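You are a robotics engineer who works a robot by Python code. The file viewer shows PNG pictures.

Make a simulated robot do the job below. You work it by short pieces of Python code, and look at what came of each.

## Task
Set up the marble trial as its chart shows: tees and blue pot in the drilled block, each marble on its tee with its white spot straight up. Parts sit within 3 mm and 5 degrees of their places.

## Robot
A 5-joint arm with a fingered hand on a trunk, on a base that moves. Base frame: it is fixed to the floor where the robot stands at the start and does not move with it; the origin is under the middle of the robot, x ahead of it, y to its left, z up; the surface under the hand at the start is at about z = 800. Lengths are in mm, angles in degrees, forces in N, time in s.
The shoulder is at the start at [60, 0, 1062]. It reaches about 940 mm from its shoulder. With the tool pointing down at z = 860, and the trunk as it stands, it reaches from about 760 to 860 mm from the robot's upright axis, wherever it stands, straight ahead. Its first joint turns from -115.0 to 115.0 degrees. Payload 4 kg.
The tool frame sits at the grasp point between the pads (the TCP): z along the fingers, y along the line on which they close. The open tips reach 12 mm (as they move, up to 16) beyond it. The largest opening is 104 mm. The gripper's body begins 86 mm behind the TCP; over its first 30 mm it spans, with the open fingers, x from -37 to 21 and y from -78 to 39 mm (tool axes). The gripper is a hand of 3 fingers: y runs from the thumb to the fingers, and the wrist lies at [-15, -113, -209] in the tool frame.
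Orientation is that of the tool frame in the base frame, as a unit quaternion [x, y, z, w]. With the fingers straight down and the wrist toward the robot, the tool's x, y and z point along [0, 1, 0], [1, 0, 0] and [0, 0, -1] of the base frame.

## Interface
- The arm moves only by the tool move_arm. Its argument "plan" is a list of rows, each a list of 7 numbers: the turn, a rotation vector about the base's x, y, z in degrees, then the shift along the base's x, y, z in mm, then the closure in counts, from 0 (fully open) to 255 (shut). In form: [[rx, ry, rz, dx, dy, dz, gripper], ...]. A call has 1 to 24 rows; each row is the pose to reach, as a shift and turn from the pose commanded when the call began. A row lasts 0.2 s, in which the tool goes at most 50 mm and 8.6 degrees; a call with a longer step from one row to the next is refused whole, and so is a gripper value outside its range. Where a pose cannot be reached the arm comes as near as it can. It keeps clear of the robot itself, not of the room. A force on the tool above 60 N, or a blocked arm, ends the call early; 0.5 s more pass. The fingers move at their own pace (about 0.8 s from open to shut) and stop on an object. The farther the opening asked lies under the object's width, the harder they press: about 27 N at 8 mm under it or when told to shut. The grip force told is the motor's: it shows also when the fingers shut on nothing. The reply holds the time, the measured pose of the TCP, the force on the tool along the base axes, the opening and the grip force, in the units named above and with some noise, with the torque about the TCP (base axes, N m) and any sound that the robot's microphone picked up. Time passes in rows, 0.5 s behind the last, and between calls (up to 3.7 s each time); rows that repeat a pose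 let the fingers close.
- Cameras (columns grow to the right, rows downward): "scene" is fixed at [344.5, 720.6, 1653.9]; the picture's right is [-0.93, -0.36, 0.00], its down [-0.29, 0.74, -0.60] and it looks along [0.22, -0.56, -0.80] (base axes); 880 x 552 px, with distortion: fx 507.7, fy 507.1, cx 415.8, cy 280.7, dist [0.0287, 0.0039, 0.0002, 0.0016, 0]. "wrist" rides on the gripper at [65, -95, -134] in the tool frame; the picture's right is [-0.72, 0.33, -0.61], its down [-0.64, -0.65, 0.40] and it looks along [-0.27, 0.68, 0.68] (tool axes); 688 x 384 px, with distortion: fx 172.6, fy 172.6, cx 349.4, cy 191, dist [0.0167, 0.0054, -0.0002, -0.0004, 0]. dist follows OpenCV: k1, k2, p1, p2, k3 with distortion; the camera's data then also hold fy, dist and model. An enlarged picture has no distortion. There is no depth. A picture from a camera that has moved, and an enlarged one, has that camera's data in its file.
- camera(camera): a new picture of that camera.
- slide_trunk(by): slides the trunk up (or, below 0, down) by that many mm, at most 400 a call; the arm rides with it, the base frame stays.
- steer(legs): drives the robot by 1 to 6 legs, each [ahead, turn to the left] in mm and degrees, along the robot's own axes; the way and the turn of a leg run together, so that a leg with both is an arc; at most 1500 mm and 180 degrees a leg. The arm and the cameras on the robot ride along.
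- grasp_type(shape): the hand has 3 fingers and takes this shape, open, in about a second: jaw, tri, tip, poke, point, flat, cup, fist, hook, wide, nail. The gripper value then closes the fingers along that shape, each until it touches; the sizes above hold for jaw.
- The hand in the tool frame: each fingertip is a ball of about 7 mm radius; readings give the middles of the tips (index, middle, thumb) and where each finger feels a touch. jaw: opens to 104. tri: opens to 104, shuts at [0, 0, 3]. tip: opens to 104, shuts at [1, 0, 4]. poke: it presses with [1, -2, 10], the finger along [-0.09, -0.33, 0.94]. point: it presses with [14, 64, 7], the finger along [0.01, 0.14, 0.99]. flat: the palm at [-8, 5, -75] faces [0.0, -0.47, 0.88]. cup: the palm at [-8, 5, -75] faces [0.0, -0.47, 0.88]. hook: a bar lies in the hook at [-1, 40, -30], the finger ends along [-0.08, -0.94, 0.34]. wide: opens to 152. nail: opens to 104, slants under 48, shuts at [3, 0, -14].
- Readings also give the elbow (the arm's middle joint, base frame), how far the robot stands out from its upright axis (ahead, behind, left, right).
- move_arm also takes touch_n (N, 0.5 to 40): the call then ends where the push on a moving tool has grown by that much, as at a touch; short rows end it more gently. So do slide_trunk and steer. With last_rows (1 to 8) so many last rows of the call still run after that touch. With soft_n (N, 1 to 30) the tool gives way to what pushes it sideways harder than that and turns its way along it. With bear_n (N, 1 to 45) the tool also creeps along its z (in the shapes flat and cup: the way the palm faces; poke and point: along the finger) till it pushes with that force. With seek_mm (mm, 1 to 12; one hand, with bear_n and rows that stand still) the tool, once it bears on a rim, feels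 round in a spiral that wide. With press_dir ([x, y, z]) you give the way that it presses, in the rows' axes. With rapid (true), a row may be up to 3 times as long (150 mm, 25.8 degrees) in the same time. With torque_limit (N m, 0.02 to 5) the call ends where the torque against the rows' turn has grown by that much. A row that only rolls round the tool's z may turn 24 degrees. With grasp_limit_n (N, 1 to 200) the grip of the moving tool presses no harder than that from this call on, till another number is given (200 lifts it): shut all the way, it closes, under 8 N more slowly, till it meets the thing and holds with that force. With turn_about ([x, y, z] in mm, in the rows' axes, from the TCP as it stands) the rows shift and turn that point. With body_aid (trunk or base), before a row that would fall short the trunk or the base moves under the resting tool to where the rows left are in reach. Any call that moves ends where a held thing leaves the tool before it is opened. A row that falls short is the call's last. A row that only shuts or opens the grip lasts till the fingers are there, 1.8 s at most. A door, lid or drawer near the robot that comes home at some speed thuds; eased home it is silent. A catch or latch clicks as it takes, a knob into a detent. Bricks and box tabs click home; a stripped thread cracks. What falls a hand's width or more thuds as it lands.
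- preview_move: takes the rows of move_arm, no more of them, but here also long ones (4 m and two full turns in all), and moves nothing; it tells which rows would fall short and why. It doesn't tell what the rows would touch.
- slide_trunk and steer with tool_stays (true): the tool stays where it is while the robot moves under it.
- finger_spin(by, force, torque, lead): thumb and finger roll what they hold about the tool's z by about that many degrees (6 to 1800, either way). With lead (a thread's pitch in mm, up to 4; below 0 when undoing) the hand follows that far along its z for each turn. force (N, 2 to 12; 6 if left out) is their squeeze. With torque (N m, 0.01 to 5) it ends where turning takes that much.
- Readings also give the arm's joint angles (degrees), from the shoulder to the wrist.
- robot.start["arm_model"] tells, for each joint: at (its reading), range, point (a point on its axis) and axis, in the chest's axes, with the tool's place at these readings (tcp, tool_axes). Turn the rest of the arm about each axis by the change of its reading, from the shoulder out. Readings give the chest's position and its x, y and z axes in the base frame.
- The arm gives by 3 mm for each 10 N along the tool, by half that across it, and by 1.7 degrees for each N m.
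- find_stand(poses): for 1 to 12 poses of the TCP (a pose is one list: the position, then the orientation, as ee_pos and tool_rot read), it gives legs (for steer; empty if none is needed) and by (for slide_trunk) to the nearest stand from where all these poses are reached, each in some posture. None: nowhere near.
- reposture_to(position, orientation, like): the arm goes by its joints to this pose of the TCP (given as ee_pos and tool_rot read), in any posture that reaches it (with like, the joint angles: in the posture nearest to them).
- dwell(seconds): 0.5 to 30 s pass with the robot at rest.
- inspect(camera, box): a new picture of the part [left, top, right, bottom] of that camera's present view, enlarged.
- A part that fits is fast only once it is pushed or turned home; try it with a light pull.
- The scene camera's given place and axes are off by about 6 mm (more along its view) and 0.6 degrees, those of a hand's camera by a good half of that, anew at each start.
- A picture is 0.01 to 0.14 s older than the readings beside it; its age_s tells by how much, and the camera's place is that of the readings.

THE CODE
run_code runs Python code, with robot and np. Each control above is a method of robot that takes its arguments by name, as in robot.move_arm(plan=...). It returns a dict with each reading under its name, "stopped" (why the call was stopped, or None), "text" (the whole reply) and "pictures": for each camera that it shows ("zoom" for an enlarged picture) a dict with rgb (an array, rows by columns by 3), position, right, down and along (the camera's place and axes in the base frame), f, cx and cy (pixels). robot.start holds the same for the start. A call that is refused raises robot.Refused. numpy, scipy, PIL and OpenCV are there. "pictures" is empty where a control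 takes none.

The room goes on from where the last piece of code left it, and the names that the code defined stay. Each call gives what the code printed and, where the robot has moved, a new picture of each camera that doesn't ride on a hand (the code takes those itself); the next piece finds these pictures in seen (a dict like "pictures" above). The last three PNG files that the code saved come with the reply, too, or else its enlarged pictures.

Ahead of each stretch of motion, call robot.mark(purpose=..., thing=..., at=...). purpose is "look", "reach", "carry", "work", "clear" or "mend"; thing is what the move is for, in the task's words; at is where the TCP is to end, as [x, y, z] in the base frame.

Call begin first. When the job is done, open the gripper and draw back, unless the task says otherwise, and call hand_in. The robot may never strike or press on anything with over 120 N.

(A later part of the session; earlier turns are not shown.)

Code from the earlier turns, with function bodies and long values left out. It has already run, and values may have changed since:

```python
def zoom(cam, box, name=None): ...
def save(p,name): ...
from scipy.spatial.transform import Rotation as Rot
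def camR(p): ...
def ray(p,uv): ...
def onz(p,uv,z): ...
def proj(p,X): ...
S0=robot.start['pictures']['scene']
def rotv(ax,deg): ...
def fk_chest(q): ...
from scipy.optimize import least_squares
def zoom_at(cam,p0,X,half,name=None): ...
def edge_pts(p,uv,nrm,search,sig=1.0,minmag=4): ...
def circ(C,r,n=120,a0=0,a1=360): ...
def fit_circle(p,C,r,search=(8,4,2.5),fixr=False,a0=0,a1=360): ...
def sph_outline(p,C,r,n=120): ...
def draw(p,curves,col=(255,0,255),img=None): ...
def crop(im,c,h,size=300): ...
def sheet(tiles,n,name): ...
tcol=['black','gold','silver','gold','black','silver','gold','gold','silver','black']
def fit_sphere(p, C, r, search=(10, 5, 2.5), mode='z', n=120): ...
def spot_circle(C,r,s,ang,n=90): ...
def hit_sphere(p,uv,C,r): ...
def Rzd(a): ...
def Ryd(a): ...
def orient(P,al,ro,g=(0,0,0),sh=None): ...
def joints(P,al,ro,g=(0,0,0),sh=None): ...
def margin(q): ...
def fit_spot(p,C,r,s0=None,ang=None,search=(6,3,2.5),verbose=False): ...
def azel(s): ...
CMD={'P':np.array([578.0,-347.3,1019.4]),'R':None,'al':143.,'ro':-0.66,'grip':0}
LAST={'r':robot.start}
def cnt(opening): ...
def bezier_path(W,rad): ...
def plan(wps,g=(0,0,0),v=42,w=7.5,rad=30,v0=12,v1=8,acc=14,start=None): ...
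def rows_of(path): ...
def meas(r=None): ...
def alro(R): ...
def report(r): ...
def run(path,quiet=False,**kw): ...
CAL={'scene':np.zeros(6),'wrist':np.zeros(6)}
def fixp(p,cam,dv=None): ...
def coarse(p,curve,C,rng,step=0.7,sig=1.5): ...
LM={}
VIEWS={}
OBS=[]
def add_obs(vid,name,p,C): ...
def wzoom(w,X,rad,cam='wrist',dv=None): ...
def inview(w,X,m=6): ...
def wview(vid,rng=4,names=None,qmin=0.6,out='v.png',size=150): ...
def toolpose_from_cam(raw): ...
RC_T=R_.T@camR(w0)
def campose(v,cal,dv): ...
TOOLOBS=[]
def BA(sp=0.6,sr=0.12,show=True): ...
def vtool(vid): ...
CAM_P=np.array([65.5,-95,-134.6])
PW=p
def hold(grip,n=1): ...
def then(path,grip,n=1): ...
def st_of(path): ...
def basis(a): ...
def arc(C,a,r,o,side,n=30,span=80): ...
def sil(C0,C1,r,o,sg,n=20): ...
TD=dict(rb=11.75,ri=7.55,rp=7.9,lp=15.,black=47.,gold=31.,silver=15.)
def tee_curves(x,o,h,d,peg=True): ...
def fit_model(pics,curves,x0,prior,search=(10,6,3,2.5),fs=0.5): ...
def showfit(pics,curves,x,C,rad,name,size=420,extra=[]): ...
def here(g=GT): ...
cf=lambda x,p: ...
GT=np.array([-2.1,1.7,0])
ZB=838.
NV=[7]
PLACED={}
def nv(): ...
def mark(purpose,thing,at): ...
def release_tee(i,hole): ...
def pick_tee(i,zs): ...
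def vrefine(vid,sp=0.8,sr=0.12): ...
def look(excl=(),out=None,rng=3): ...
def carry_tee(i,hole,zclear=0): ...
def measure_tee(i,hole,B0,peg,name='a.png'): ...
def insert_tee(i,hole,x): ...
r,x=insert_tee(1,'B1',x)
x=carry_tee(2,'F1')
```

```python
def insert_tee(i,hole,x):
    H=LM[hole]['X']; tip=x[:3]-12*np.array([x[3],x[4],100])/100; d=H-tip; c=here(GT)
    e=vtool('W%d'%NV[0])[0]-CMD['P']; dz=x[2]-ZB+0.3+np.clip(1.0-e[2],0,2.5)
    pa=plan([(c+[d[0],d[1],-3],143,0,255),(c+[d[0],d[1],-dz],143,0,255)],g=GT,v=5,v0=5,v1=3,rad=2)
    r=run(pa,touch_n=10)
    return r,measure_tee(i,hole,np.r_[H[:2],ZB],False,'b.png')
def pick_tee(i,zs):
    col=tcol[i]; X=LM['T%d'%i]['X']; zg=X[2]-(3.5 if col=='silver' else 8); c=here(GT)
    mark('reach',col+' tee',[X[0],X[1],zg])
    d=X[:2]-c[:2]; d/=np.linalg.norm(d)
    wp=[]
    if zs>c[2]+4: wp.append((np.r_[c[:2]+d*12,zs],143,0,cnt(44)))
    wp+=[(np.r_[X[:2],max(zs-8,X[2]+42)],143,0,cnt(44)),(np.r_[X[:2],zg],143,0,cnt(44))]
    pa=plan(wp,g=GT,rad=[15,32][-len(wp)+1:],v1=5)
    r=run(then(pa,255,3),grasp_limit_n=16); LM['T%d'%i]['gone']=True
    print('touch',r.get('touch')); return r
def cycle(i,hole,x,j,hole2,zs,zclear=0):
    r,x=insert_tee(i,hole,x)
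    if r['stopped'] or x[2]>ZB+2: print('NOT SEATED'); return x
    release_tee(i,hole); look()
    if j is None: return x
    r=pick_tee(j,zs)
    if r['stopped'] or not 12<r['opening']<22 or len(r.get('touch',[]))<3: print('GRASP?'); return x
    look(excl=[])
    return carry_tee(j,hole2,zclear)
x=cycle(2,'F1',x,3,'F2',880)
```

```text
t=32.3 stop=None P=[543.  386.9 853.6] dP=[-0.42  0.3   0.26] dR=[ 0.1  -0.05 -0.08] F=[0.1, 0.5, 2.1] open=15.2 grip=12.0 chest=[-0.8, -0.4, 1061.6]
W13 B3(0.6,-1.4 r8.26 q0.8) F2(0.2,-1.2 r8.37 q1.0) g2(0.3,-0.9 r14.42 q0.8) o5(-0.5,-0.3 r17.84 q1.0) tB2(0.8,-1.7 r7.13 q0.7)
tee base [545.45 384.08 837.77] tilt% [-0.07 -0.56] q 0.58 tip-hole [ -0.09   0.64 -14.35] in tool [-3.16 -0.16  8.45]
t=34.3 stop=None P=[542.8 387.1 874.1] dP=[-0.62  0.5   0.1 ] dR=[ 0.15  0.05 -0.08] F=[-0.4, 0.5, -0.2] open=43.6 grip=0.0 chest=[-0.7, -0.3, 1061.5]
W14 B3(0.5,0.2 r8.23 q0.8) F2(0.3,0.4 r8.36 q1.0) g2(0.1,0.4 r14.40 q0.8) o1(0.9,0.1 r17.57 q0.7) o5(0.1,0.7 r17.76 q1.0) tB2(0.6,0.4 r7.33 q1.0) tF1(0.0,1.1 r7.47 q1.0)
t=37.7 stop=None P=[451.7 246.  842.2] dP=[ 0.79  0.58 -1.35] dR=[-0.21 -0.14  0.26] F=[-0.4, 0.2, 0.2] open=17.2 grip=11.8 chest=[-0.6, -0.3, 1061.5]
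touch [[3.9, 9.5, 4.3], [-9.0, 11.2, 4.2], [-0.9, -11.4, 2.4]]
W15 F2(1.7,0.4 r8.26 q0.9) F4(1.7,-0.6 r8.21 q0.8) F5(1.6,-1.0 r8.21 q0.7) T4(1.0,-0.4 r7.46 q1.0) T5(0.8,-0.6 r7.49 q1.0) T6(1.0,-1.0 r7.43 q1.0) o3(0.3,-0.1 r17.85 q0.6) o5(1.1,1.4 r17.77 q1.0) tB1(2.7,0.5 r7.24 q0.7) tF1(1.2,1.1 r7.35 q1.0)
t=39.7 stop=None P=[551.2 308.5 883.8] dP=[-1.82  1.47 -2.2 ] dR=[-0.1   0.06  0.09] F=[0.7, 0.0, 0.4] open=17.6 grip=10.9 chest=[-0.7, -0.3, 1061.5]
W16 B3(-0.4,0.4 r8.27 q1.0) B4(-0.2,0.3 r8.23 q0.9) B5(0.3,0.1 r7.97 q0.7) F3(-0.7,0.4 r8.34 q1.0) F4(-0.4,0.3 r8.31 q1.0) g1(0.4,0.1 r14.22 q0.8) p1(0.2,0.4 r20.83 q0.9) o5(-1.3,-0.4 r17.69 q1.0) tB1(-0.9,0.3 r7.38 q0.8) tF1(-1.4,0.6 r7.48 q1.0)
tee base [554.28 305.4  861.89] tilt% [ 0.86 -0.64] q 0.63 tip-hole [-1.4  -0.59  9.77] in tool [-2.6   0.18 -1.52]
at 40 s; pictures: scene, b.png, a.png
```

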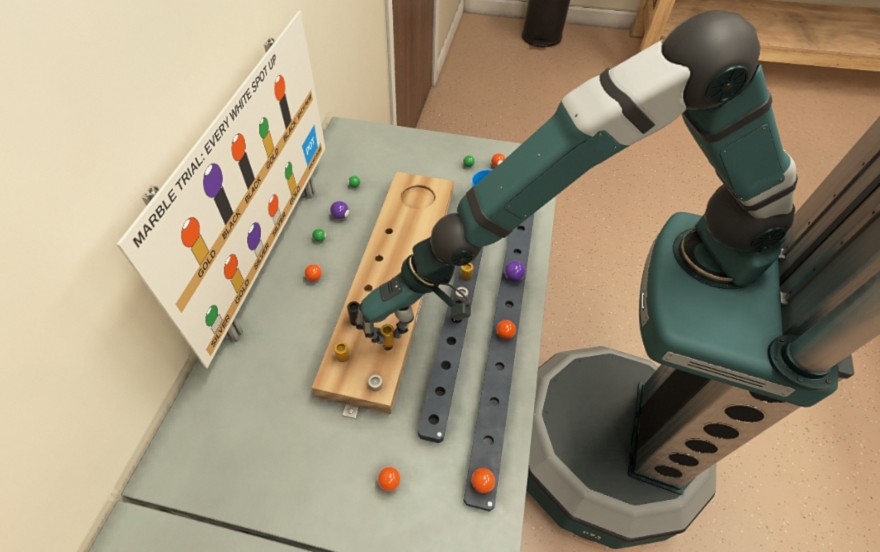

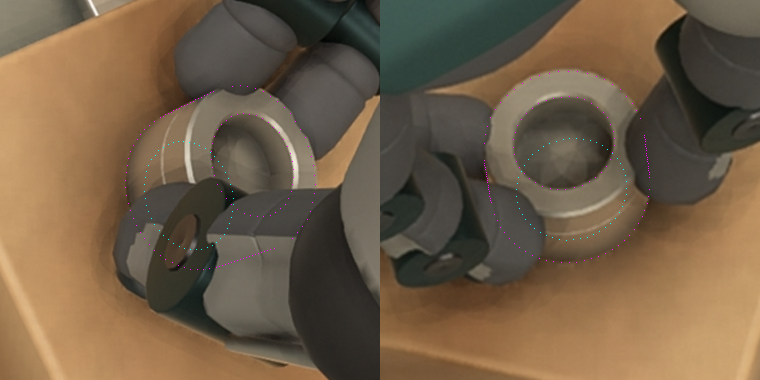

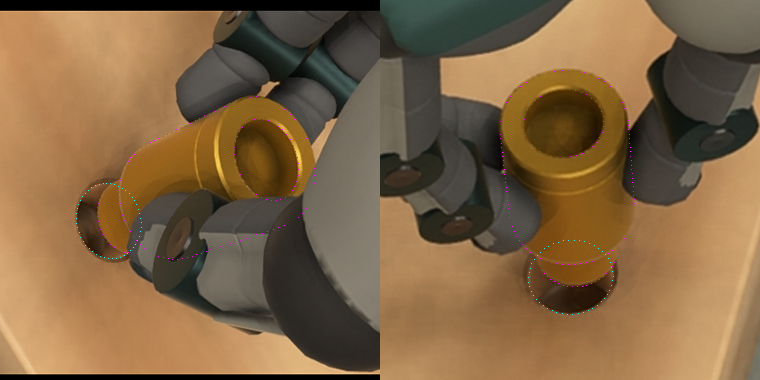

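```python
print('cam-based',vtool('W16')[0]-CMD['P'])
r=robot.dwell(seconds=0.5); LAST['r']=r; report(r)
x=measure_tee(3,'F2',None,True); print('cam-based',vtool('W%d'%NV[0])[0]-CMD['P'])
for k,v in VIEWS.items():
    if v['cam']=='wrist': print(k,'read-cmd',v['P']-v['cmd']['P'],'campose-cmd',toolpose_from_cam(v['raw'])[0]-v['cmd']['P'],'refined-cmd',vtool(k)[0]-v['cmd']['P'],v['w']['age_s'])
```

```text
cam-based [-0.01  0.36 -1.63]
t=40.2 stop=None P=[551.1 308.5 884.1] dP=[-1.92  1.47 -1.9 ] dR=[-0.16 -0.04  0.09] F=[0.2, -0.1, -0.3] open=17.6 grip=10.8 chest=[-0.6, -0.3, 1061.5]
W17 B3(-0.3,0.5 r8.27 q1.0) B4(-0.1,0.4 r8.23 q0.8) B5(0.4,0.2 r7.97 q0.7) F3(-0.6,0.5 r8.33 q1.0) F4(-0.4,0.4 r8.31 q1.0) g1(0.5,0.2 r14.22 q0.8) p1(0.3,0.4 r20.83 q0.9) o5(-1.2,-0.4 r17.69 q1.0) tB1(-0.8,0.3 r7.40 q0.8) tF1(-1.4,0.6 r7.47 q1.0)
tee base [554.12 305.33 862.24] tilt% [ 0.73 -0.66] q 0.66 tip-hole [-1.54 -0.65 10.13] in tool [-2.57  0.13 -1.58]
cam-based [-0.14  0.3  -1.34]
W0 read-cmd [-0.2 -0.5 -0.1] campose-cmd [0.52 0.71 0.65] refined-cmd [0.33 0.61 0.64] 0.052
W1 read-cmd [ 1.3 -1.6 -2. ] campose-cmd [ 1.48 -1.79 -1.58] refined-cmd [ 1.64 -1.21 -1.28] 0.039
W2 read-cmd [-0.9 -0.6  0.9] campose-cmd [-1.1  -0.59  0.93] refined-cmd [-0.51 -1.1   1.24] 0.029
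W3 read-cmd [-0.43 -1.53  0.8 ] campose-cmd [ 0.91 -1.97  0.84] refined-cmd [ 1.   -1.43  0.42] 0.053
W4 read-cmd [ 0.03 -0.33 -0.64] campose-cmd [2.25 0.44 0.93] refined-cmd [1.51 0.18 0.62] 0.049
W5 read-cmd [0.42 0.4  0.96] campose-cmd [1.1  0.91 1.77] refined-cmd [0.76 0.21 1.53] 0.053
W6 read-cmd [0.46 1.69 1.86] campose-cmd [0.85 0.42 1.35] refined-cmd [1.23 0.55 1.65] 0.029
W8 read-cmd [-0.24 -0.41  0.9 ] campose-cmd [0.19 0.16 1.29] refined-cmd [0.21 0.45 1.37] 0.052
W9 read-cmd [-0.66 -0.85  0.4 ] campose-cmd [-0.69 -0.74  0.26] refined-cmd [-0.04 -0.82  0.11] 0.024
W10 read-cmd [-0.48  0.05  0.7 ] campose-cmd [-0.35 -1.03 -0.59] refined-cmd [ 0.36 -0.37  0.42] 0.05
W11 read-cmd [-1.18 -0.55  0.4 ] campose-cmd [-1.74  0.07  0.02] refined-cmd [-0.55  0.13  0.56] 0.04
W12 read-cmd [-0.73 -0.27 -1.7 ] campose-cmd [ 0.8  -0.07 -2.1 ] refined-cmd [ 0.44 -0.65 -1.15] 0.029
W13 read-cmd [-0.42  0.3   0.26] campose-cmd [-0.16 -0.87  1.54] refined-cmd [0.23 0.02 0.89] 0.021
W14 read-cmd [-0.62  0.5   0.1 ] campose-cmd [0.28 0.97 0.52] refined-cmd [0.48 0.07 0.12] 0.028
W15 read-cmd [ 0.79  0.58 -1.35] campose-cmd [ 1.07  0.29 -0.38] refined-cmd [ 0.94  0.19 -1.15] 0.045
W16 read-cmd [-1.82  1.47 -2.2 ] campose-cmd [-1.01  0.85 -1.6 ] refined-cmd [-0.01  0.36 -1.63] 0.035
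W17 read-cmd [-1.92  1.47 -1.9 ] campose-cmd [-1.03  0.77 -1.35] refined-cmd [-0.14  0.3  -1.34] 0.043
at 40 s; pictures: scene, a.png
```

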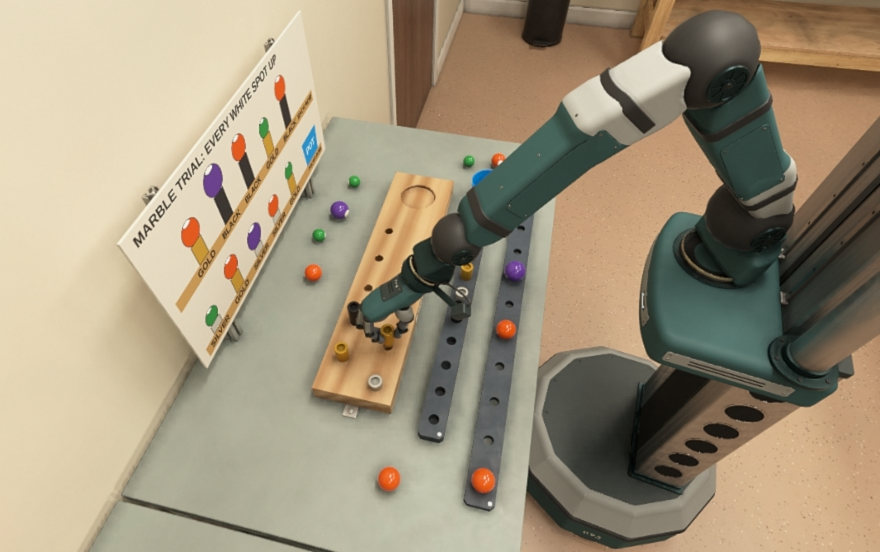

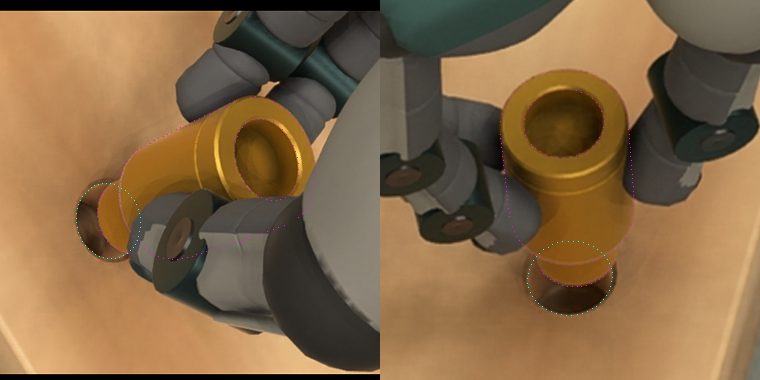

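```python
EA=np.array([0.4,0.1,0.8])
def insert_tee(i,hole,x):
    H=LM[hole]['X']; tip=x[:3]-12*np.array([x[3],x[4],100])/100; c=here(GT)
    e=vtool('W%d'%NV[0])[0]-CMD['P']; d=H-tip-0.7*(EA-e); dz=x[2]-ZB+0.3+np.clip(EA[2]-e[2],0,2.5)
    pa=plan([(c+[d[0],d[1],-3],143,0,255),(c+[d[0],d[1],-dz],143,0,255)],g=GT,v=5,v0=5,v1=3,rad=2)
    r=run(pa,touch_n=10)
    return r,measure_tee(i,hole,np.r_[H[:2],ZB],False,'b.png')
GT=np.array([-2.5,1.0,0])
x=cycle(3,'F2',x,4,'B3',893)
```

```text
t=41.8 stop=None P=[553.6 308.2 859.7] dP=[-0.56  0.36  0.38] dR=[-0.21 -0.14  0.07] F=[-0.3, -0.1, 1.7] open=17.8 grip=11.3 chest=[-0.8, -0.4, 1061.6]
W18 B3(1.8,-0.7 r8.29 q0.9) B4(2.0,-1.2 r8.22 q0.8) F3(1.2,-0.6 r8.37 q1.0) F4(1.5,-1.0 r8.33 q1.0) p1(2.4,-1.2 r20.89 q0.6) o5(0.3,0.1 r17.78 q1.0) tB1(1.5,0.0 r7.35 q0.7) tF1(0.5,0.4 r7.50 q1.0)
tee base [556.   305.68 837.61] tilt% [-0.08 -0.1 ] q 0.72 tip-hole [  0.46  -0.39 -14.5 ] in tool [-2.5  -0.06 -1.88]
t=43.9 stop=None P=[553.4 307.7 891.6] dP=[-0.76 -0.14  1.6 ] dR=[-0.06 -0.1   0.07] F=[0.2, -0.6, 0.4] open=45.2 grip=0.0 chest=[-0.6, -0.3, 1061.5]
W19 B3(-1.5,1.6 r8.25 q1.0) B4(-1.8,1.9 r8.20 q0.9) F3(-1.4,1.6 r8.30 q1.0) F4(-1.5,2.0 r8.27 q1.0) g1(-2.6,2.5 r14.13 q0.8) p1(-2.3,2.2 r20.75 q0.9) o5(-0.7,0.4 r17.66 q1.0) tB1(-1.3,0.8 r7.36 q0.6) tF1(-1.5,1.3 r7.47 q1.0) tF2(-1.4,0.9 r7.42 q1.0)
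t=47.8 stop=None P=[457.5 195.7 858.9] dP=[-0.56  0.91 -0.9 ] dR=[-0.19  0.12  0.27] F=[0.5, 0.9, -0.3] open=17.0 grip=10.4 chest=[-0.7, -0.4, 1061.5]
touch [[0.7, 6.9, 4.5], [-11.4, 12.0, 4.2], [-2.1, -9.0, 3.3]]
W20 F5(1.3,-0.7 r8.19 q0.8) T5(0.7,-0.5 r7.50 q0.9) T6(0.9,-0.7 r7.46 q1.0) T7(0.9,-0.8 r7.43 q1.0) o3(0.5,-0.4 r17.78 q1.0) o5(0.6,-0.4 r17.67 q0.7) tB2(1.7,-0.0 r7.34 q0.8) tB1(1.1,-0.4 r7.20 q0.6) tF1(0.3,0.1 r7.33 q1.0) tF2(0.7,-0.6 r7.36 q0.9)
t=49.0 stop=stopped in row 4: the held thing left the tool; the commanded pose is now the measured one P=[460.4 194.3 891. ] dP=[0. 0. 0.] dR=[0. 0. 0.] F=[0.3, 0.6, 0.0] open=0.4 grip=0.0 chest=[-0.8, -0.4, 1061.6]
W21 B5(0.7,-2.0 r8.11 q0.7) F3(0.3,-1.7 r8.28 q0.9) F5(0.5,-1.9 r8.23 q0.9) T5(0.1,-1.8 r7.53 q0.9) T6(0.2,-1.8 r7.48 q1.0) T7(0.2,-1.9 r7.45 q1.0) T8(0.1,-1.9 r7.42 q1.0) o3(0.1,-1.8 r17.77 q1.0) o5(0.2,-1.7 r17.70 q1.0) rec(0.6,-2.2 r38.34 q0.7) tB2(0.7,-1.5 r7.34 q0.8) tB1(0.5,-1.9 r7.30 q1.0) tF1(-0.1,-1.4 r7.38 q1.0) tF2(0.2,-2.1 r7.39 q1.0)
tee base [460.26 192.49 851.03] tilt% [ 6.6  -2.19] q 0.15 tip-hole [-182.73   -6.35   -1.08] in tool [-3.67  0.84  0.73]
at 49 s; pictures: scene, b.png, a.png
```

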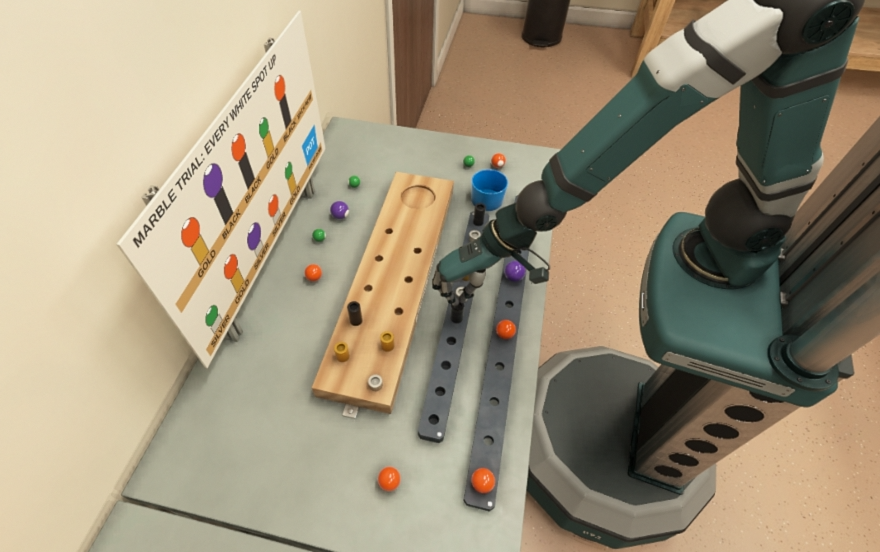

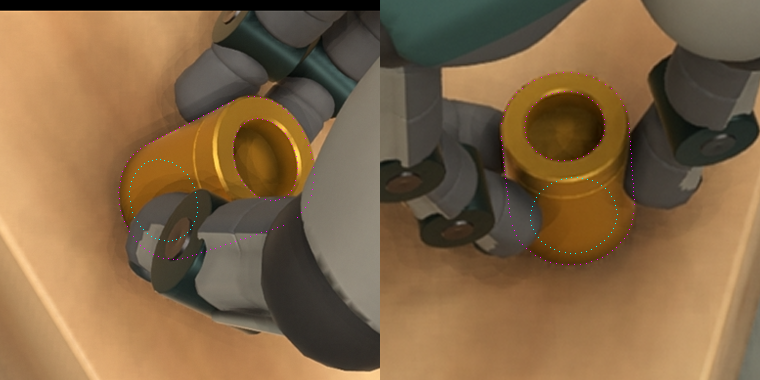

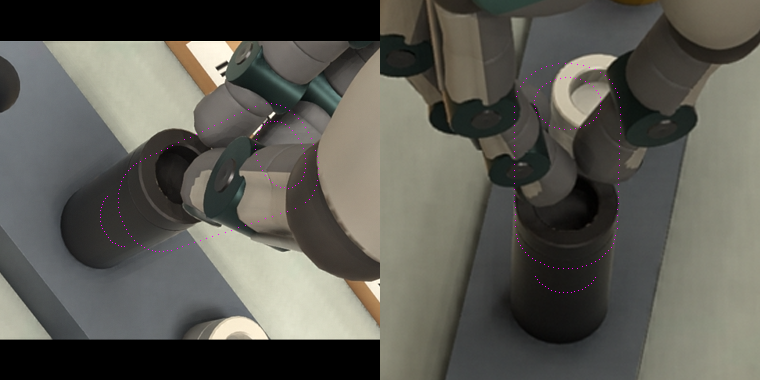

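```python
BA(show=True)
vid='W21'; v=VIEWS[vid]; w=fixp(v['w'],'wrist',v['dv']); Sx=fixp(S0,'scene'); X=LM['T4']['X']
pw=wzoom(w,X-[0,0,24],35,dv=v['dv']); ps=wzoom(Sx,X-[0,0,24],20,cam='scene')
cf=lambda x,p: tee_curves(x,p['position'],48,TD,peg=False)
x,q=fit_model([pw,ps],cf,np.r_[X[:2],X[2]-48,0,0],np.array([3,3,3,4,4])); print(x,q,X)
showfit([pw,ps],cf,x,x[:3]+[0,0,24],40,'a.png',450)
for k,i in (('W4',0),('W15',3),('W20',4)):
    P,R=vtool(k); print(k,'tee in tool at grasp',R.T@(LM['T%d'%i]['X']-P), 'refined-cmd',P-VIEWS[k]['cmd']['P'])
print([ (k,np.round(LM[k]['X'],1)) for k in LM if k[0]=='T'])
```

```text
scene [ 3.57  3.16  9.44 -0.07  0.1   0.19] [2.09 2.42 2.94 0.08 0.11 0.1 ] 
wrist [-0.71 -2.84 -1.44  0.31 -0.29 -0.02] [1.98 1.62 2.22 0.09 0.08 0.08]
W0 [-0.21 -0.15 -0.06 -0.03  0.04  0.02] rms 0.17
W1 [0.23 0.44 0.27 0.   0.   0.08] rms 0.18
W2 [ 0.73 -0.57  0.34 -0.   -0.02 -0.05] rms 0.09
W3 [ 0.09  0.54 -0.44  0.06  0.06  0.09] rms 0.06
W4 [-0.76 -0.3  -0.24 -0.   -0.07  0.  ] rms 0.10
W5 [-0.72 -0.57 -0.31 -0.02  0.02  0.03] rms 0.07
W6 [-0.03  0.24  0.29  0.   -0.01 -0.02] rms 0.03
W8 [-0.34  0.43 -0.02 -0.01 -0.02 -0.01] rms 0.07
W9 [ 0.19  0.04 -0.27  0.01 -0.01  0.01] rms 0.04
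W10 [ 0.23  0.74  0.9  -0.02 -0.03  0.  ] rms 0.12
W11 [ 0.76  0.1   0.46 -0.02 -0.04  0.05] rms 0.08
W12 [-0.56 -0.58  0.8  -0.02  0.01 -0.04] rms 0.14
W13 [ 0.09  0.85 -0.66 -0.03  0.01 -0.01] rms 0.19
W14 [-0.38 -0.58 -0.37 -0.   -0.    0.01] rms 0.08
W15 [-0.12 -0.18 -0.51 -0.02  0.04  0.03] rms 0.05
W16 [ 0.61 -0.4   0.08  0.06  0.02 -0.09] rms 0.07
W17 [ 0.5  -0.38  0.12  0.06  0.02 -0.1 ] rms 0.07
W18 [-0.72  0.13 -0.66  0.05  0.01 -0.06] rms 0.08
W19 [ 0.62 -1.11  0.66 -0.04  0.01  0.04] rms 0.11
W20 [-0.33  0.17 -0.1   0.02  0.02  0.01] rms 0.04
W21 [ 0.15  1.52 -0.04  0.01  0.01  0.03] rms 0.04
S rms 0.06 sd X0 [1.34 1.4  3.05]
[458.33 193.74 821.07   0.98   6.13] 0.4253731343283582 [458.53 193.57 868.38]
W4 tee in tool at grasp [ 0.57 -1.79 -8.54] refined-cmd [1.5  0.14 0.69]
W15 tee in tool at grasp [-0.46 -0.29 -9.59] refined-cmd [ 0.95  0.12 -0.89]
W20 tee in tool at grasp [-1.63 -0.04 -8.89] refined-cmd [-0.18  0.25 -0.32]
[('T0', array([431.6, 399.5, 868.4])), ('T1', array([438.3, 348. , 852.3])), ('T2', array([445.1, 296.5, 836.4])), ('T3', array([451.8, 245. , 852.2])), ('T4', array([458.5, 193.6, 868.4])), ('T5', array([465.3, 142.1, 836.4])), ('T6', array([472.2,  90.5, 852.3])), ('T7', array([479. ,  38.9, 852.2])), ('T8', array([485.7, -12.4, 836.4])), ('T9', array([492.5, -63.8, 868.4]))]
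at 49 s; pictures: a.png
```

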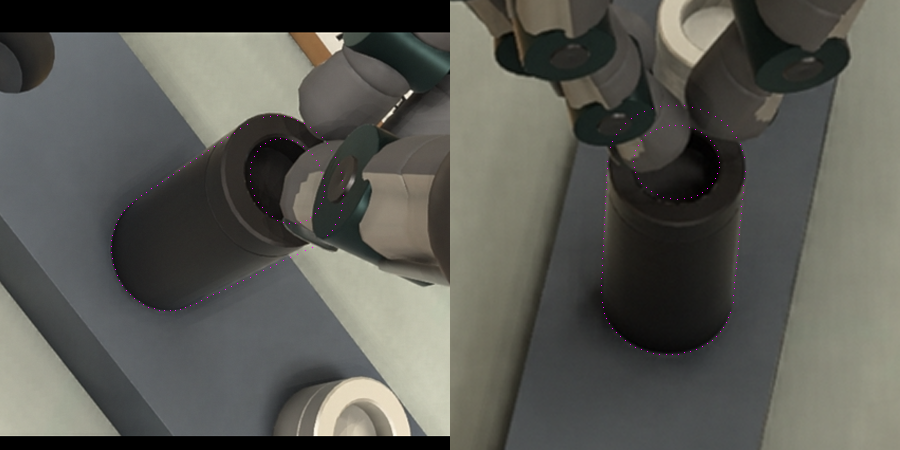

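```python
c_old=np.array([0.31,-1.96,-0.16,0.26,-0.13,0.12])
Rc_old=RC_T@Rot.from_rotvec(np.radians(c_old[3:])).as_matrix(); oc_old=CAM_P+RC_T@c_old[:3]
TOOLOBS[:]=[]
for uv,t in (((364,43.5),(6,31.3,3.6)),((424,95),(-11,31.4,4.0))):
    d=camR(PW).T@ray(PW,uv)[0]; TOOLOBS.append((d,np.array(t,float),0.3))
# depth anchor: two virtual lines through the TCP as seen in the gauge where held tees sat between the fingers
tc=Rc_old.T@(np.zeros(3)-oc_old); print(tc)
import inspect as _i
ANCH=[tc]
def BA(sp=0.6,sr=0.12,show=True):
    names=[k for k in LM if sum(o[1]==k for o in OBS)>=1]; wv=[k for k,v in VIEWS.items() if v['cam']=='wrist']
    ni={k:i for i,k in enumerate(names)}; vi={k:i for i,k in enumerate(wv)}
    x0=np.r_[CAL['scene'],CAL['wrist'],np.concatenate([VIEWS[k]['dv'][1] for k in wv]),np.concatenate([LM[k]['X'] for k in names])]
    nb=12+6*len(wv); X0=np.array([LM[k]['X'] for k in names]); byv={}
    for vid,k,d in OBS:
        if k in ni: byv.setdefault(vid,[]).append((ni[k],d))
    byv={v:(np.array([a for a,b in l]),np.array([b for a,b in l])) for v,l in byv.items()}
    groups=[[ni[k] for k in names if k[0] in 'BF' and len(k)==2]]+[[ni['T%d'%i] for i in range(10) if tcol[i]==c and 'T%d'%i in ni] for c in ('black','gold','silver')]
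    groups+=[[ni[k] for k in g if k in ni] for g in (['g1','g2','g3'],['o1','o2','o5'],['o3','o4'])]
    ties=[(ni['t'+h],ni[h],TD[c]+0.85) for h,c in PLACED.items() if 't'+h in ni]
    sg=np.array([0.5 if LM[k]['t']=='s' else 0.2 for k in names])
    def f(x,parts=False):
        X=x[nb:].reshape(-1,3); res=[]; pp={}
        for vid,(ii,D) in byv.items():
            v=VIEWS[vid]; o,R=campose(v,x[:6] if v['cam']=='scene' else x[6:12],None if v['cam']=='scene' else x[12+6*vi[vid]:18+6*vi[vid]])
            e=np.cross(D@R.T,X[ii]-o); pp[vid]=e; dist=np.linalg.norm(X[ii]-o,axis=1)
            res.append((e/(sg[ii]*(np.clip(dist/250,0.7,3) if v['cam']=='wrist' else 1.2))[:,None]).ravel())
        if parts: return pp
        res+=[x[:3]/[6,6,10],x[3:6]/0.6,x[6:9]/[3.5,3.5,5],x[9:12]/0.4,(x[12:nb].reshape(-1,6)/[sp,sp,sp,sr,sr,sr]).ravel(),((X-X0)/30).ravel()]
        for g in groups:
            if len(g)>1: res.append((X[g,2]-X[g,2].mean())/0.1)
        for a,b,h in ties: res.append([(X[a,2]-X[b,2]-h)/0.15])
        Rc=RC_T@Rot.from_rotvec(np.radians(x[9:12])).as_matrix(); oc=CAM_P+RC_T@x[6:9]
        for d,t,s in TOOLOBS: res.append(np.cross(Rc@d,t-oc)/s)
        res.append((Rc.T@(-oc)-ANCH[0])/0.35)
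        return np.concatenate(res)
    so=least_squares(f,x0,loss='soft_l1',f_scale=2.0,x_scale='jac',max_nfev=25); x=so.x
    CAL['scene']=x[:6].copy(); CAL['wrist']=x[6:12].copy()
    for k in wv: VIEWS[k]['dv']=(VIEWS[k]['dv'][0],x[12+6*vi[k]:18+6*vi[k]].copy())
    for k in names: LM[k]['X']=x[nb:].reshape(-1,3)[ni[k]].copy()
    if show:
        sd=np.sqrt(np.diag(np.linalg.pinv(so.jac.T@so.jac))); print('scene',CAL['scene'],sd[:6],'\nwrist',CAL['wrist'],sd[6:12])
        print('hole z',LM['B1']['X'][2])
BA()
ZB=LM['B1']['X'][2]+0.85
for k,i in (('W4',0),('W15',3),('W20',4)):
    P,R=vtool(k); print(k,'tee in tool at grasp',R.T@(LM['T%d'%i]['X']-P), 'refined-cmd',P-VIEWS[k]['cmd']['P'])
print(LM['T4']['X'], vtool('W21')[0],CMD['P'], np.mean([vtool(k)[0]-v['cmd']['P'] for k,v in VIEWS.items() if v['cam']=='wrist' and k!='W21'],0))
print(np.degrees(Rot.from_matrix(vtool('W21')[1]@CMD['R'].T).as_rotvec()),CMD['al'],CMD['ro'])
```

```text
[ -4.05  37.21 173.86]
scene [ 1.67  1.37 10.16 -0.08  0.19  0.36] [1.57 1.48 1.18 0.08 0.09 0.07] 
wrist [ 0.67 -1.53 -0.3   0.25 -0.18  0.12] [0.28 0.3  0.36 0.07 0.07 0.05]
hole z 837.0543282154738
W4 tee in tool at grasp [-1.93 -1.35 -7.97] refined-cmd [1.24 0.14 0.62]
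W15 tee in tool at grasp [-2.95  0.14 -9.  ] refined-cmd [ 0.67  0.37 -1.  ]
W20 tee in tool at grasp [-4.16  0.39 -8.32] refined-cmd [-0.43  0.62 -0.38]
[459.71 191.81 867.74] [460.55 194.73 891.76] [460.4 194.3 891. ] [ 0.18 -0.03  0.21]
[ 0.05  0.12 -0.07] 142.87487989041207 -0.31863131923223115
at 49 s; pictures: none, as the robot has not moved
```

```python
CMD['P']=vtool('W21')[0]-np.array([0.2,0,0.2])
GT=np.array([-2.5,0.5,0]); GD={'black':18.,'gold':11.,'silver':3.5}
X=LM['T4']['X']; zg=X[2]-GD['black']
mark('mend','black tee',[X[0],X[1],zg])
pa=hold(cnt(44),1); pa+=plan([(np.r_[X[:2],878],143,0,cnt(44)),(np.r_[X[:2],zg],143,0,cnt(44))],g=GT,v=16,v0=5,v1=5,rad=5,start=st_of(pa))
r=run(then(pa,255,3),grasp_limit_n=22); print(r.get('touch'))
def check_grip(i):
    col=tcol[i]; X=LM['T%d'%i]['X']; h=TD[col]; vid,w,dv=look(); P,R=vtool(vid); Sx=fixp(S0,'scene')
    pw=wzoom(w,X-[0,0,h/2],35,dv=dv); ps=wzoom(Sx,X-[0,0,h/2],20,cam='scene')
    cf=lambda x,p: tee_curves(x,p['position'],h,TD,peg=False)
    x,q=fit_model([pw,ps],cf,np.r_[X[:2],X[2]-h,0,0],np.array([1,1,1,4,4]),search=(8,5,3,2.5))
    print('in rack: base-hole',x[:3]-X+[0,0,h],'tilt%',x[3:],'q %.2f'%q,'axis in tool',R.T@(X-P))
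    showfit([pw,ps],cf,x,x[:3]+[0,0,h/2],h/2+16,'c.png',300); return x
x=check_grip(4)
```

```text
t=52.8 stop=None P=[456.5 193.5 849.9] dP=[-1.73 -0.39  0.16] dR=[-0.06 -0.1   0.07] F=[0.0, -0.1, 1.0] open=13.6 grip=15.4 chest=[-0.7, -0.4, 1061.5]
[[4.3, 10.2, 4.1], [-8.5, 11.9, 4.1], [-1.3, -11.0, 3.3]]
W22 F5(-2.3,2.5 r8.05 q0.8) T5(-1.2,2.0 r7.37 q0.7) T6(-1.4,2.7 r7.34 q1.0) T7(-1.5,3.3 r7.29 q1.0) o3(0.0,1.6 r17.56 q1.0) tB2(-4.2,0.0 r7.25 q0.6) tF1(-2.3,-1.3 r7.18 q1.0) tF2(-2.9,-0.3 r7.17 q1.0)
in rack: base-hole [-0.79  0.07  0.48] tilt% [ 1.97 -1.12] q 0.65 axis in tool [ -2.83   1.17 -18.22]
at 53 s; pictures: scene, c.png
```

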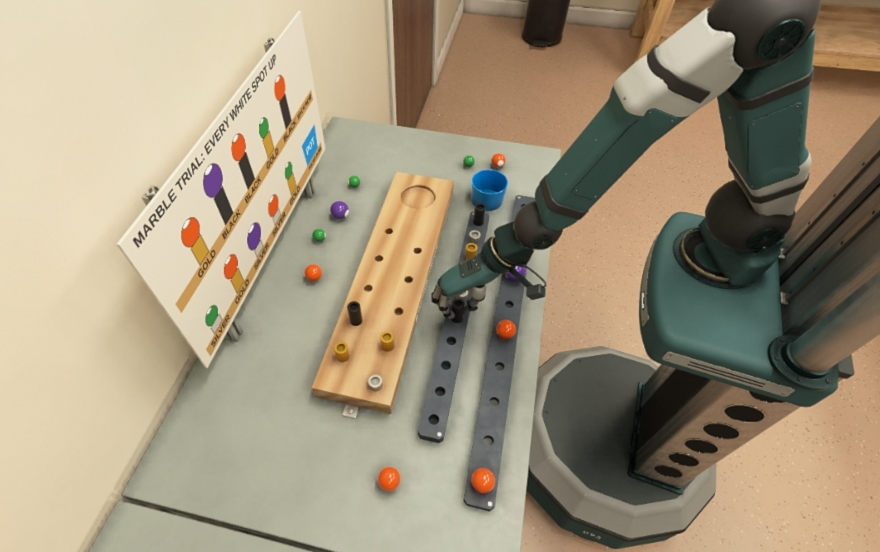

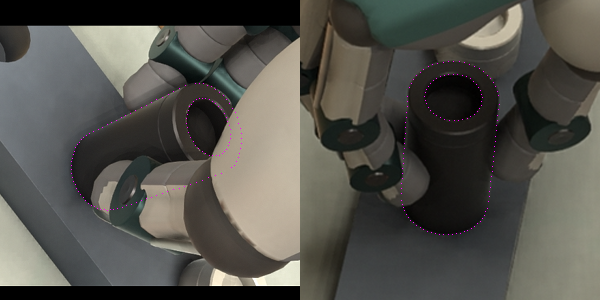

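```python
def measure_tee(i,hole,B0,peg,name='a.png'):
    col=tcol[i]; h=TD[col]; vid,w,dv=look(excl=[hole]); P,R=vtool(vid); Sx=fixp(S0,'scene')
    if peg: B0=P+R@GT+[0,0,GD[col]-h]
    pw=wzoom(w,B0+[0,0,h/2-8],35,dv=dv); ps=wzoom(Sx,B0+[0,0,h/2-8],20,cam='scene')
    cf=lambda x,p: tee_curves(x,p['position'],h,TD,peg=peg)
    x,q=fit_model([pw,ps],cf,np.r_[B0,0,0],np.array([3,3,3,4,4]))
    tip=x[:3]-15*np.array([x[3],x[4],100])/100
    print('tee base',x[:3],'tilt%',x[3:],'q %.2f'%q,'tip-hole',tip-LM[hole]['X'],'in tool',R.T@(x[:3]+(h-GD[col])*np.array([x[3],x[4],100])/100-P))
    showfit([pw,ps],cf,x,x[:3]+[0,0,h/2-8],h/2+20,name,300,extra=[circ(LM[hole]['X'],8.3,50)])
    return x
def carry_tee(i,hole,zclear=0,corr=(0,0)):
    col=tcol[i]; X=LM['T%d'%i]['X']; H=LM[hole]['X']; c=here(GT); z0=c[2]; base0=X[2]-TD[col]
    zh=z0+(ZB+15+9-base0); zt=max(zh+12,z0+zclear+15+8-base0); c=c+[corr[0],corr[1],0]
    mark('carry',col+' tee',[H[0],H[1],zh-24])
    pa=plan([(c+[0,0,14],143,0,255)],g=GT,v=7,v0=2,v1=7,acc=3)
    pa+=plan([(np.r_[c[:2],zt],143,0,255),(np.r_[H[:2],zt],143,0,255),(np.r_[H[:2],zh],143,0,255)],g=GT,rad=[24,min(40,zt-zh+20)],v0=8,v1=4,acc=10,start=st_of(pa))
    r=run(pa)
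    if r['stopped']: return None
    return measure_tee(i,hole,np.r_[H[:2],ZB+24],True)
x=carry_tee(4,'B3')
```

```text
t=55.6 stop=None P=[640.9 200.1 892. ] dP=[ 0.67 -0.12  0.1 ] dR=[-0.16 -0.02  0.03] F=[-0.1, 0.8, -2.0] open=12.9 grip=22.1 chest=[-0.7, -0.4, 1061.5]
W23 B4(-0.1,-0.2 r8.33 q1.0) B5(-0.1,-0.4 r8.29 q1.0) F3(-0.1,-0.2 r8.32 q1.0) F4(-0.1,-0.2 r8.33 q1.0) F5(-0.1,-0.3 r8.34 q0.7) g1(0.2,-0.7 r14.18 q0.6) p1(0.1,-0.4 r20.81 q0.8) tB2(-0.2,-0.3 r7.47 q1.0) tB1(-0.1,-0.4 r7.44 q1.0) tF1(0.0,-0.4 r7.47 q0.9) tF2(0.1,-0.4 r7.58 q0.8)
tee base [642.99 197.62 862.89] tilt% [ 2.48 -2.18] q 0.67 tip-hole [ 1.15 -0.04 10.82] in tool [-3.37  1.52 -0.78]
at 56 s; pictures: scene, a.png
```

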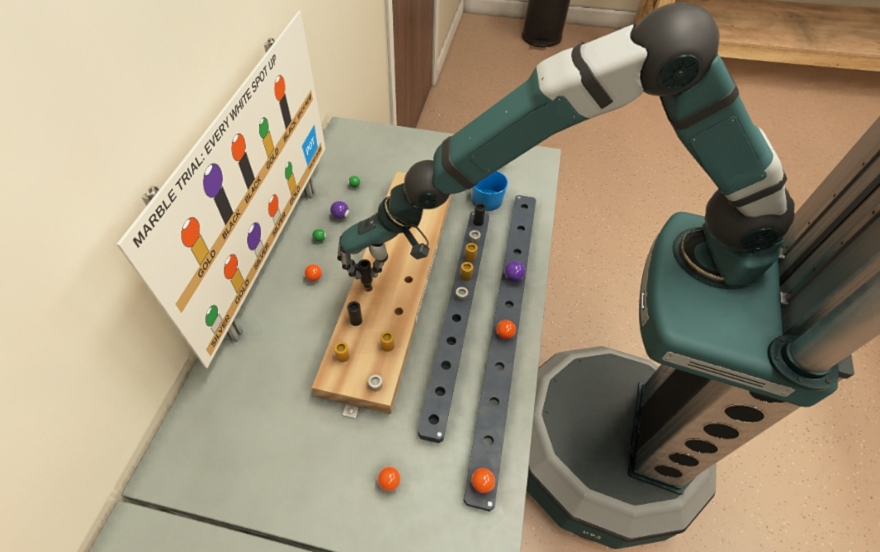

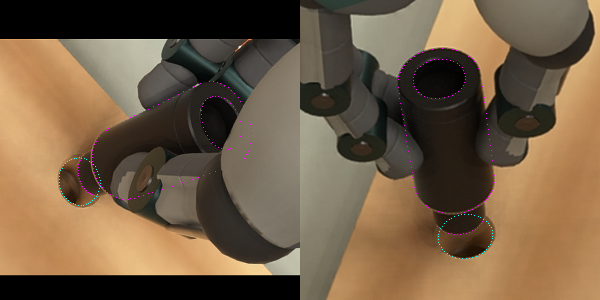

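```python
def pick_tee(i,zs):
    col=tcol[i]; X=LM['T%d'%i]['X']; zg=X[2]-GD[col]; c=here(GT)
    mark('reach',col+' tee',[X[0],X[1],zg])
    d=X[:2]-c[:2]; d/=np.linalg.norm(d); wp=[]
    if zs>c[2]+4: wp.append((np.r_[c[:2]+d*12,zs],143,0,cnt(44)))
    wp+=[(np.r_[X[:2],max(zs-8,X[2]+42)],143,0,cnt(44)),(np.r_[X[:2],zg],143,0,cnt(44))]
    pa=plan(wp,g=GT,rad=[15,32][-len(wp)+1:],v1=4)
    r=run(then(pa,255,3),grasp_limit_n=20); LM['T%d'%i]['gone']=True
    print('touch',r.get('touch')); return r
def cycle(i,hole,x,j,hole2,zs,zclear=0):
    r,x=insert_tee(i,hole,x)
    if r['stopped'] or x[2]>ZB+2: print('NOT SEATED'); return x
    release_tee(i,hole); look()
    if j is None: return x
    r=pick_tee(j,zs)
    if r['stopped'] or not 10<r['opening']<22 or len(r.get('touch',[]))<3: print('GRASP?'); return x
    x=check_grip(j); X=LM['T%d'%j]['X']; off=x[:2]+x[3:5]/100*(TD[tcol[j]]-GD[tcol[j]]-4)-X[:2]
    corr=-np.clip(off,-1.5,1.5)*0.7 if np.linalg.norm(off)>0.8 else (0,0); print('corr',corr)
    return carry_tee(j,hole2,zclear,corr)
x=cycle(4,'B3',x,5,'F3',906)
```

```text
t=57.1 stop=None P=[640.6 199.9 867.4] dP=[ 1.15 -0.    1.39] dR=[-0.07 -0.09  0.04] F=[-0.2, 0.7, -0.9] open=12.9 grip=22.6 chest=[-0.7, -0.3, 1061.6]
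W24 B4(1.3,-1.0 r8.37 q1.0) B5(1.4,-1.8 r8.32 q0.9) F3(0.7,-0.3 r8.37 q1.0) F4(0.8,-0.8 r8.38 q1.0) g1(2.5,-3.0 r14.31 q0.6) tB2(1.3,-0.1 r7.50 q1.0) tB1(1.2,0.2 r7.48 q1.0) tF1(0.8,0.4 r7.49 q1.0) tF2(0.8,-0.0 r7.60 q0.8)
tee base [641.83 197.93 838.22] tilt% [ 1.85 -1.24] q 0.67 tip-hole [  0.08   0.13 -13.85] in tool [-3.21  1.32 -0.86]
t=59.4 stop=None P=[639.3 200.1 905.1] dP=[-0.15  0.2  -0.8 ] dR=[-0.07 -0.09  0.04] F=[0.3, -0.1, 0.3] open=44.9 grip=0.0 chest=[-0.5, -0.3, 1061.5]
W25 B4(-1.4,0.8 r8.31 q1.0) B5(-1.6,0.9 r8.26 q1.0) F3(-1.0,0.6 r8.31 q1.0) F4(-1.1,0.7 r8.31 q1.0) F5(-1.3,0.9 r8.31 q1.0) g1(-2.6,1.4 r14.11 q0.6) p1(-2.1,1.0 r20.67 q0.8) tB2(-1.0,0.3 r7.48 q1.0) tB1(-0.7,0.3 r7.46 q1.0) tF1(-0.6,0.5 r7.49 q0.9) tF2(-0.7,0.3 r7.60 q0.8) tB3(-1.2,0.1 r7.40 q1.0)
t=63.5 stop=None P=[463.3 142.5 831.6] dP=[-1.85 -0.01 -0.55] dR=[-0.25  0.04  0.2 ] F=[0.8, -0.1, 0.3] open=19.8 grip=13.6 chest=[-0.7, -0.4, 1061.5]
touch [[2.7, 14.2, 2.7], [-8.9, 12.6, 4.3], [1.7, -7.7, 2.7]]
W26 F3(-1.7,0.5 r8.16 q0.8) T6(-1.5,1.5 r7.34 q0.7) T7(-1.5,2.0 r7.33 q1.0) T8(-1.5,2.1 r7.30 q1.0) o3(-0.6,0.7 r17.61 q1.0) tB2(-2.3,0.1 r7.75 q0.7) tF1(-2.1,-1.0 r7.22 q0.8) tF2(-2.4,-0.5 r7.15 q0.8) tB3(-2.7,0.2 r7.68 q0.7)
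in rack: base-hole [1.47 0.94 0.82] tilt% [2.64 0.8 ] q 0.62 axis in tool [-2.42  1.36 -3.14]
corr [-1.05 -0.7 ]
t=66.1 stop=None P=[565.1 228.9 874.5] dP=[ 1.44 -0.69  0.1 ] dR=[-0.22  0.29  0.06] F=[0.3, -0.4, -0.2] open=20.4 grip=14.3 chest=[-0.5, -0.3, 1061.5]
W27 B4(-0.1,0.5 r8.20 q0.9) B5(-0.3,0.7 r8.15 q0.8) F4(0.2,0.4 r8.29 q1.0) F5(0.0,0.6 r8.25 q1.0) tB2(-0.1,-0.1 r7.31 q1.0) tB1(0.2,-0.4 r7.37 q1.0) tF1(0.6,-0.3 r7.43 q1.0) tF2(0.5,-0.1 r7.44 q1.0)
tee base [567.38 228.93 863.03] tilt% [ 3.89 -0.07] q 0.72 tip-hole [ 1.7   1.46 10.97] in tool [-2.03  3.   -0.36]
at 66 s; pictures: scene, b.png, c.png, a.png
```

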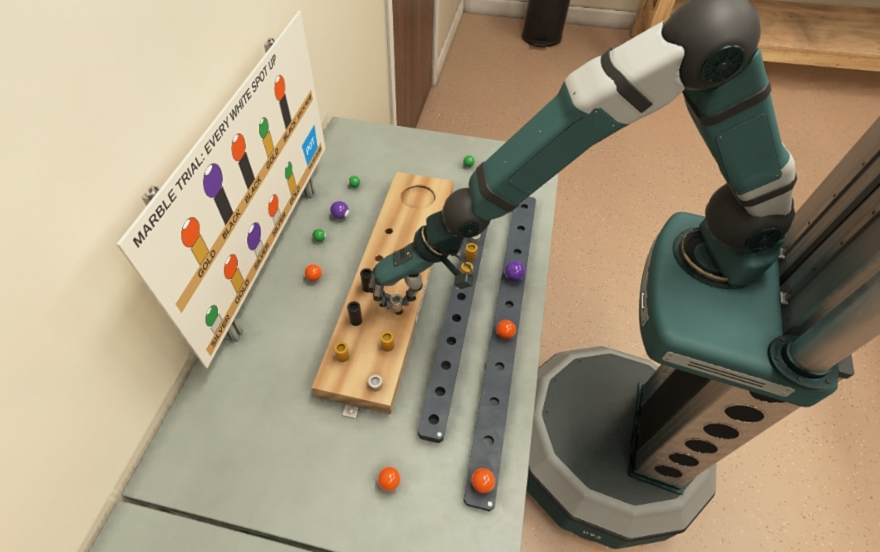

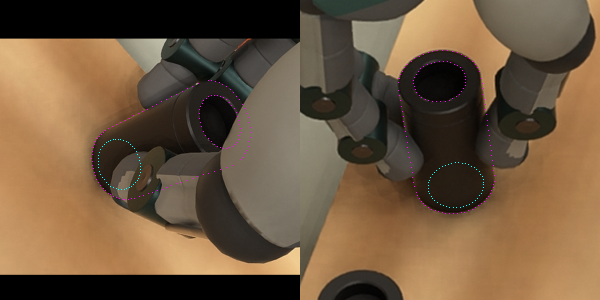

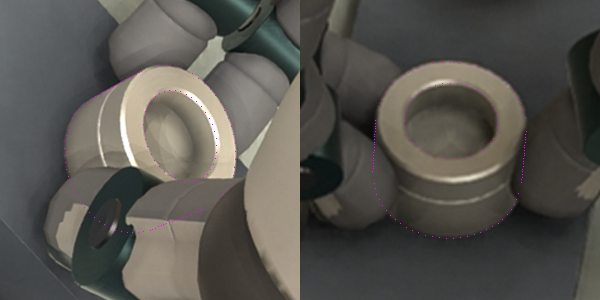

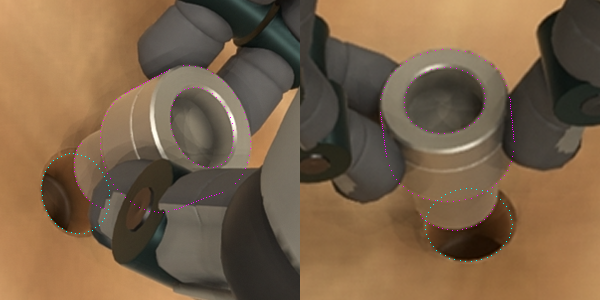

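```python
x=cycle(5,'F3',x,6,'B4',885)
```

```text
t=67.7 stop=None P=[562.  228.8 849.6] dP=[-0.02  0.72  0.64] dR=[-0.13  0.22  0.14] F=[-0.6, 0.4, 1.9] open=19.5 grip=14.0 chest=[-0.8, -0.4, 1061.6]
W28 B4(1.1,-0.1 r8.24 q0.8) B5(0.8,-0.2 r8.28 q0.7) F4(0.7,0.1 r8.33 q1.0) F5(0.7,-0.1 r8.25 q0.9) tB2(1.3,0.4 r7.37 q1.0) tB1(1.3,0.9 r7.40 q1.0) tF1(0.7,0.9 r7.48 q1.0) tF2(0.8,0.6 r7.49 q1.0)
tee base [565.79 227.61 838.09] tilt% [0.41 0.93] q 0.64 tip-hole [  0.63  -0.01 -13.97] in tool [-2.18  2.87 -0.38]
t=69.8 stop=None P=[561.3 228.2 875.1] dP=[-0.72  0.12  1.2 ] dR=[-0.13  0.22  0.14] F=[-0.3, 0.0, -0.1] open=45.8 grip=0.1 chest=[-0.6, -0.3, 1061.5]
W29 B4(1.2,-0.2 r8.23 q0.8) B5(1.3,-0.8 r8.25 q0.8) F4(0.5,0.1 r8.37 q1.0) F5(0.7,-0.5 r8.33 q1.0) tB2(1.1,1.0 r7.40 q1.0) tB1(0.8,1.4 r7.45 q1.0) tF1(0.2,1.5 r7.50 q1.0) tF2(0.4,1.1 r7.52 q1.0) tF3(0.6,0.7 r7.50 q1.0)
t=73.5 stop=None P=[471.3  91.  840.4] dP=[-0.83  0.02 -0.17] dR=[ 0.   -0.   -0.01] F=[1.2, 0.3, 0.1] open=17.3 grip=13.8 chest=[-0.5, -0.4, 1061.5]
touch [[3.5, 8.2, 4.2], [-9.3, 10.1, 3.9], [-1.5, -12.9, 1.4]]
W30 B4(-1.6,0.0 r8.09 q0.7) F4(-1.2,-0.0 r8.19 q0.9) T8(-1.2,0.5 r7.39 q1.0) T9(-1.5,0.9 r7.18 q1.0) g2(-2.0,-0.2 r14.17 q1.0) o1(-1.8,-0.3 r17.50 q0.7) o3(-0.6,0.0 r17.71 q1.0) tF2(-1.2,-0.9 r7.19 q0.9) tF3(-1.2,-0.4 r7.31 q1.0)
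in rack: base-hole [-1.18  0.1   0.84] tilt% [-4.71 -2.41] q 0.69 axis in tool [ -3.56   0.86 -10.36]
corr [1.05 0.21]
t=76.3 stop=None P=[651.6 123.9 882.5] dP=[ 1.14  0.9  -0.4 ] dR=[-0.1   0.23  0.06] F=[-0.4, 0.4, -0.9] open=15.7 grip=14.3 chest=[-0.5, -0.3, 1061.5]
W31 B5(0.8,-0.9 r8.36 q1.0) F4(0.4,-0.4 r8.37 q1.0) F5(0.5,-0.9 r8.37 q1.0) o1(1.0,-0.1 r17.67 q1.0) tB2(1.0,0.4 r7.49 q1.0) tB1(0.8,0.9 r7.48 q1.0) tB3(0.9,-0.5 r7.53 q1.0) tF3(0.7,-0.2 r7.68 q0.8)
tee base [651.09 120.22 862.42] tilt% [-1.41 -1.7 ] q 0.69 tip-hole [-0.1  -0.15 10.35] in tool [-3.27 -1.74 -0.31]
at 76 s; pictures: scene, b.png, c.png, a.png
```

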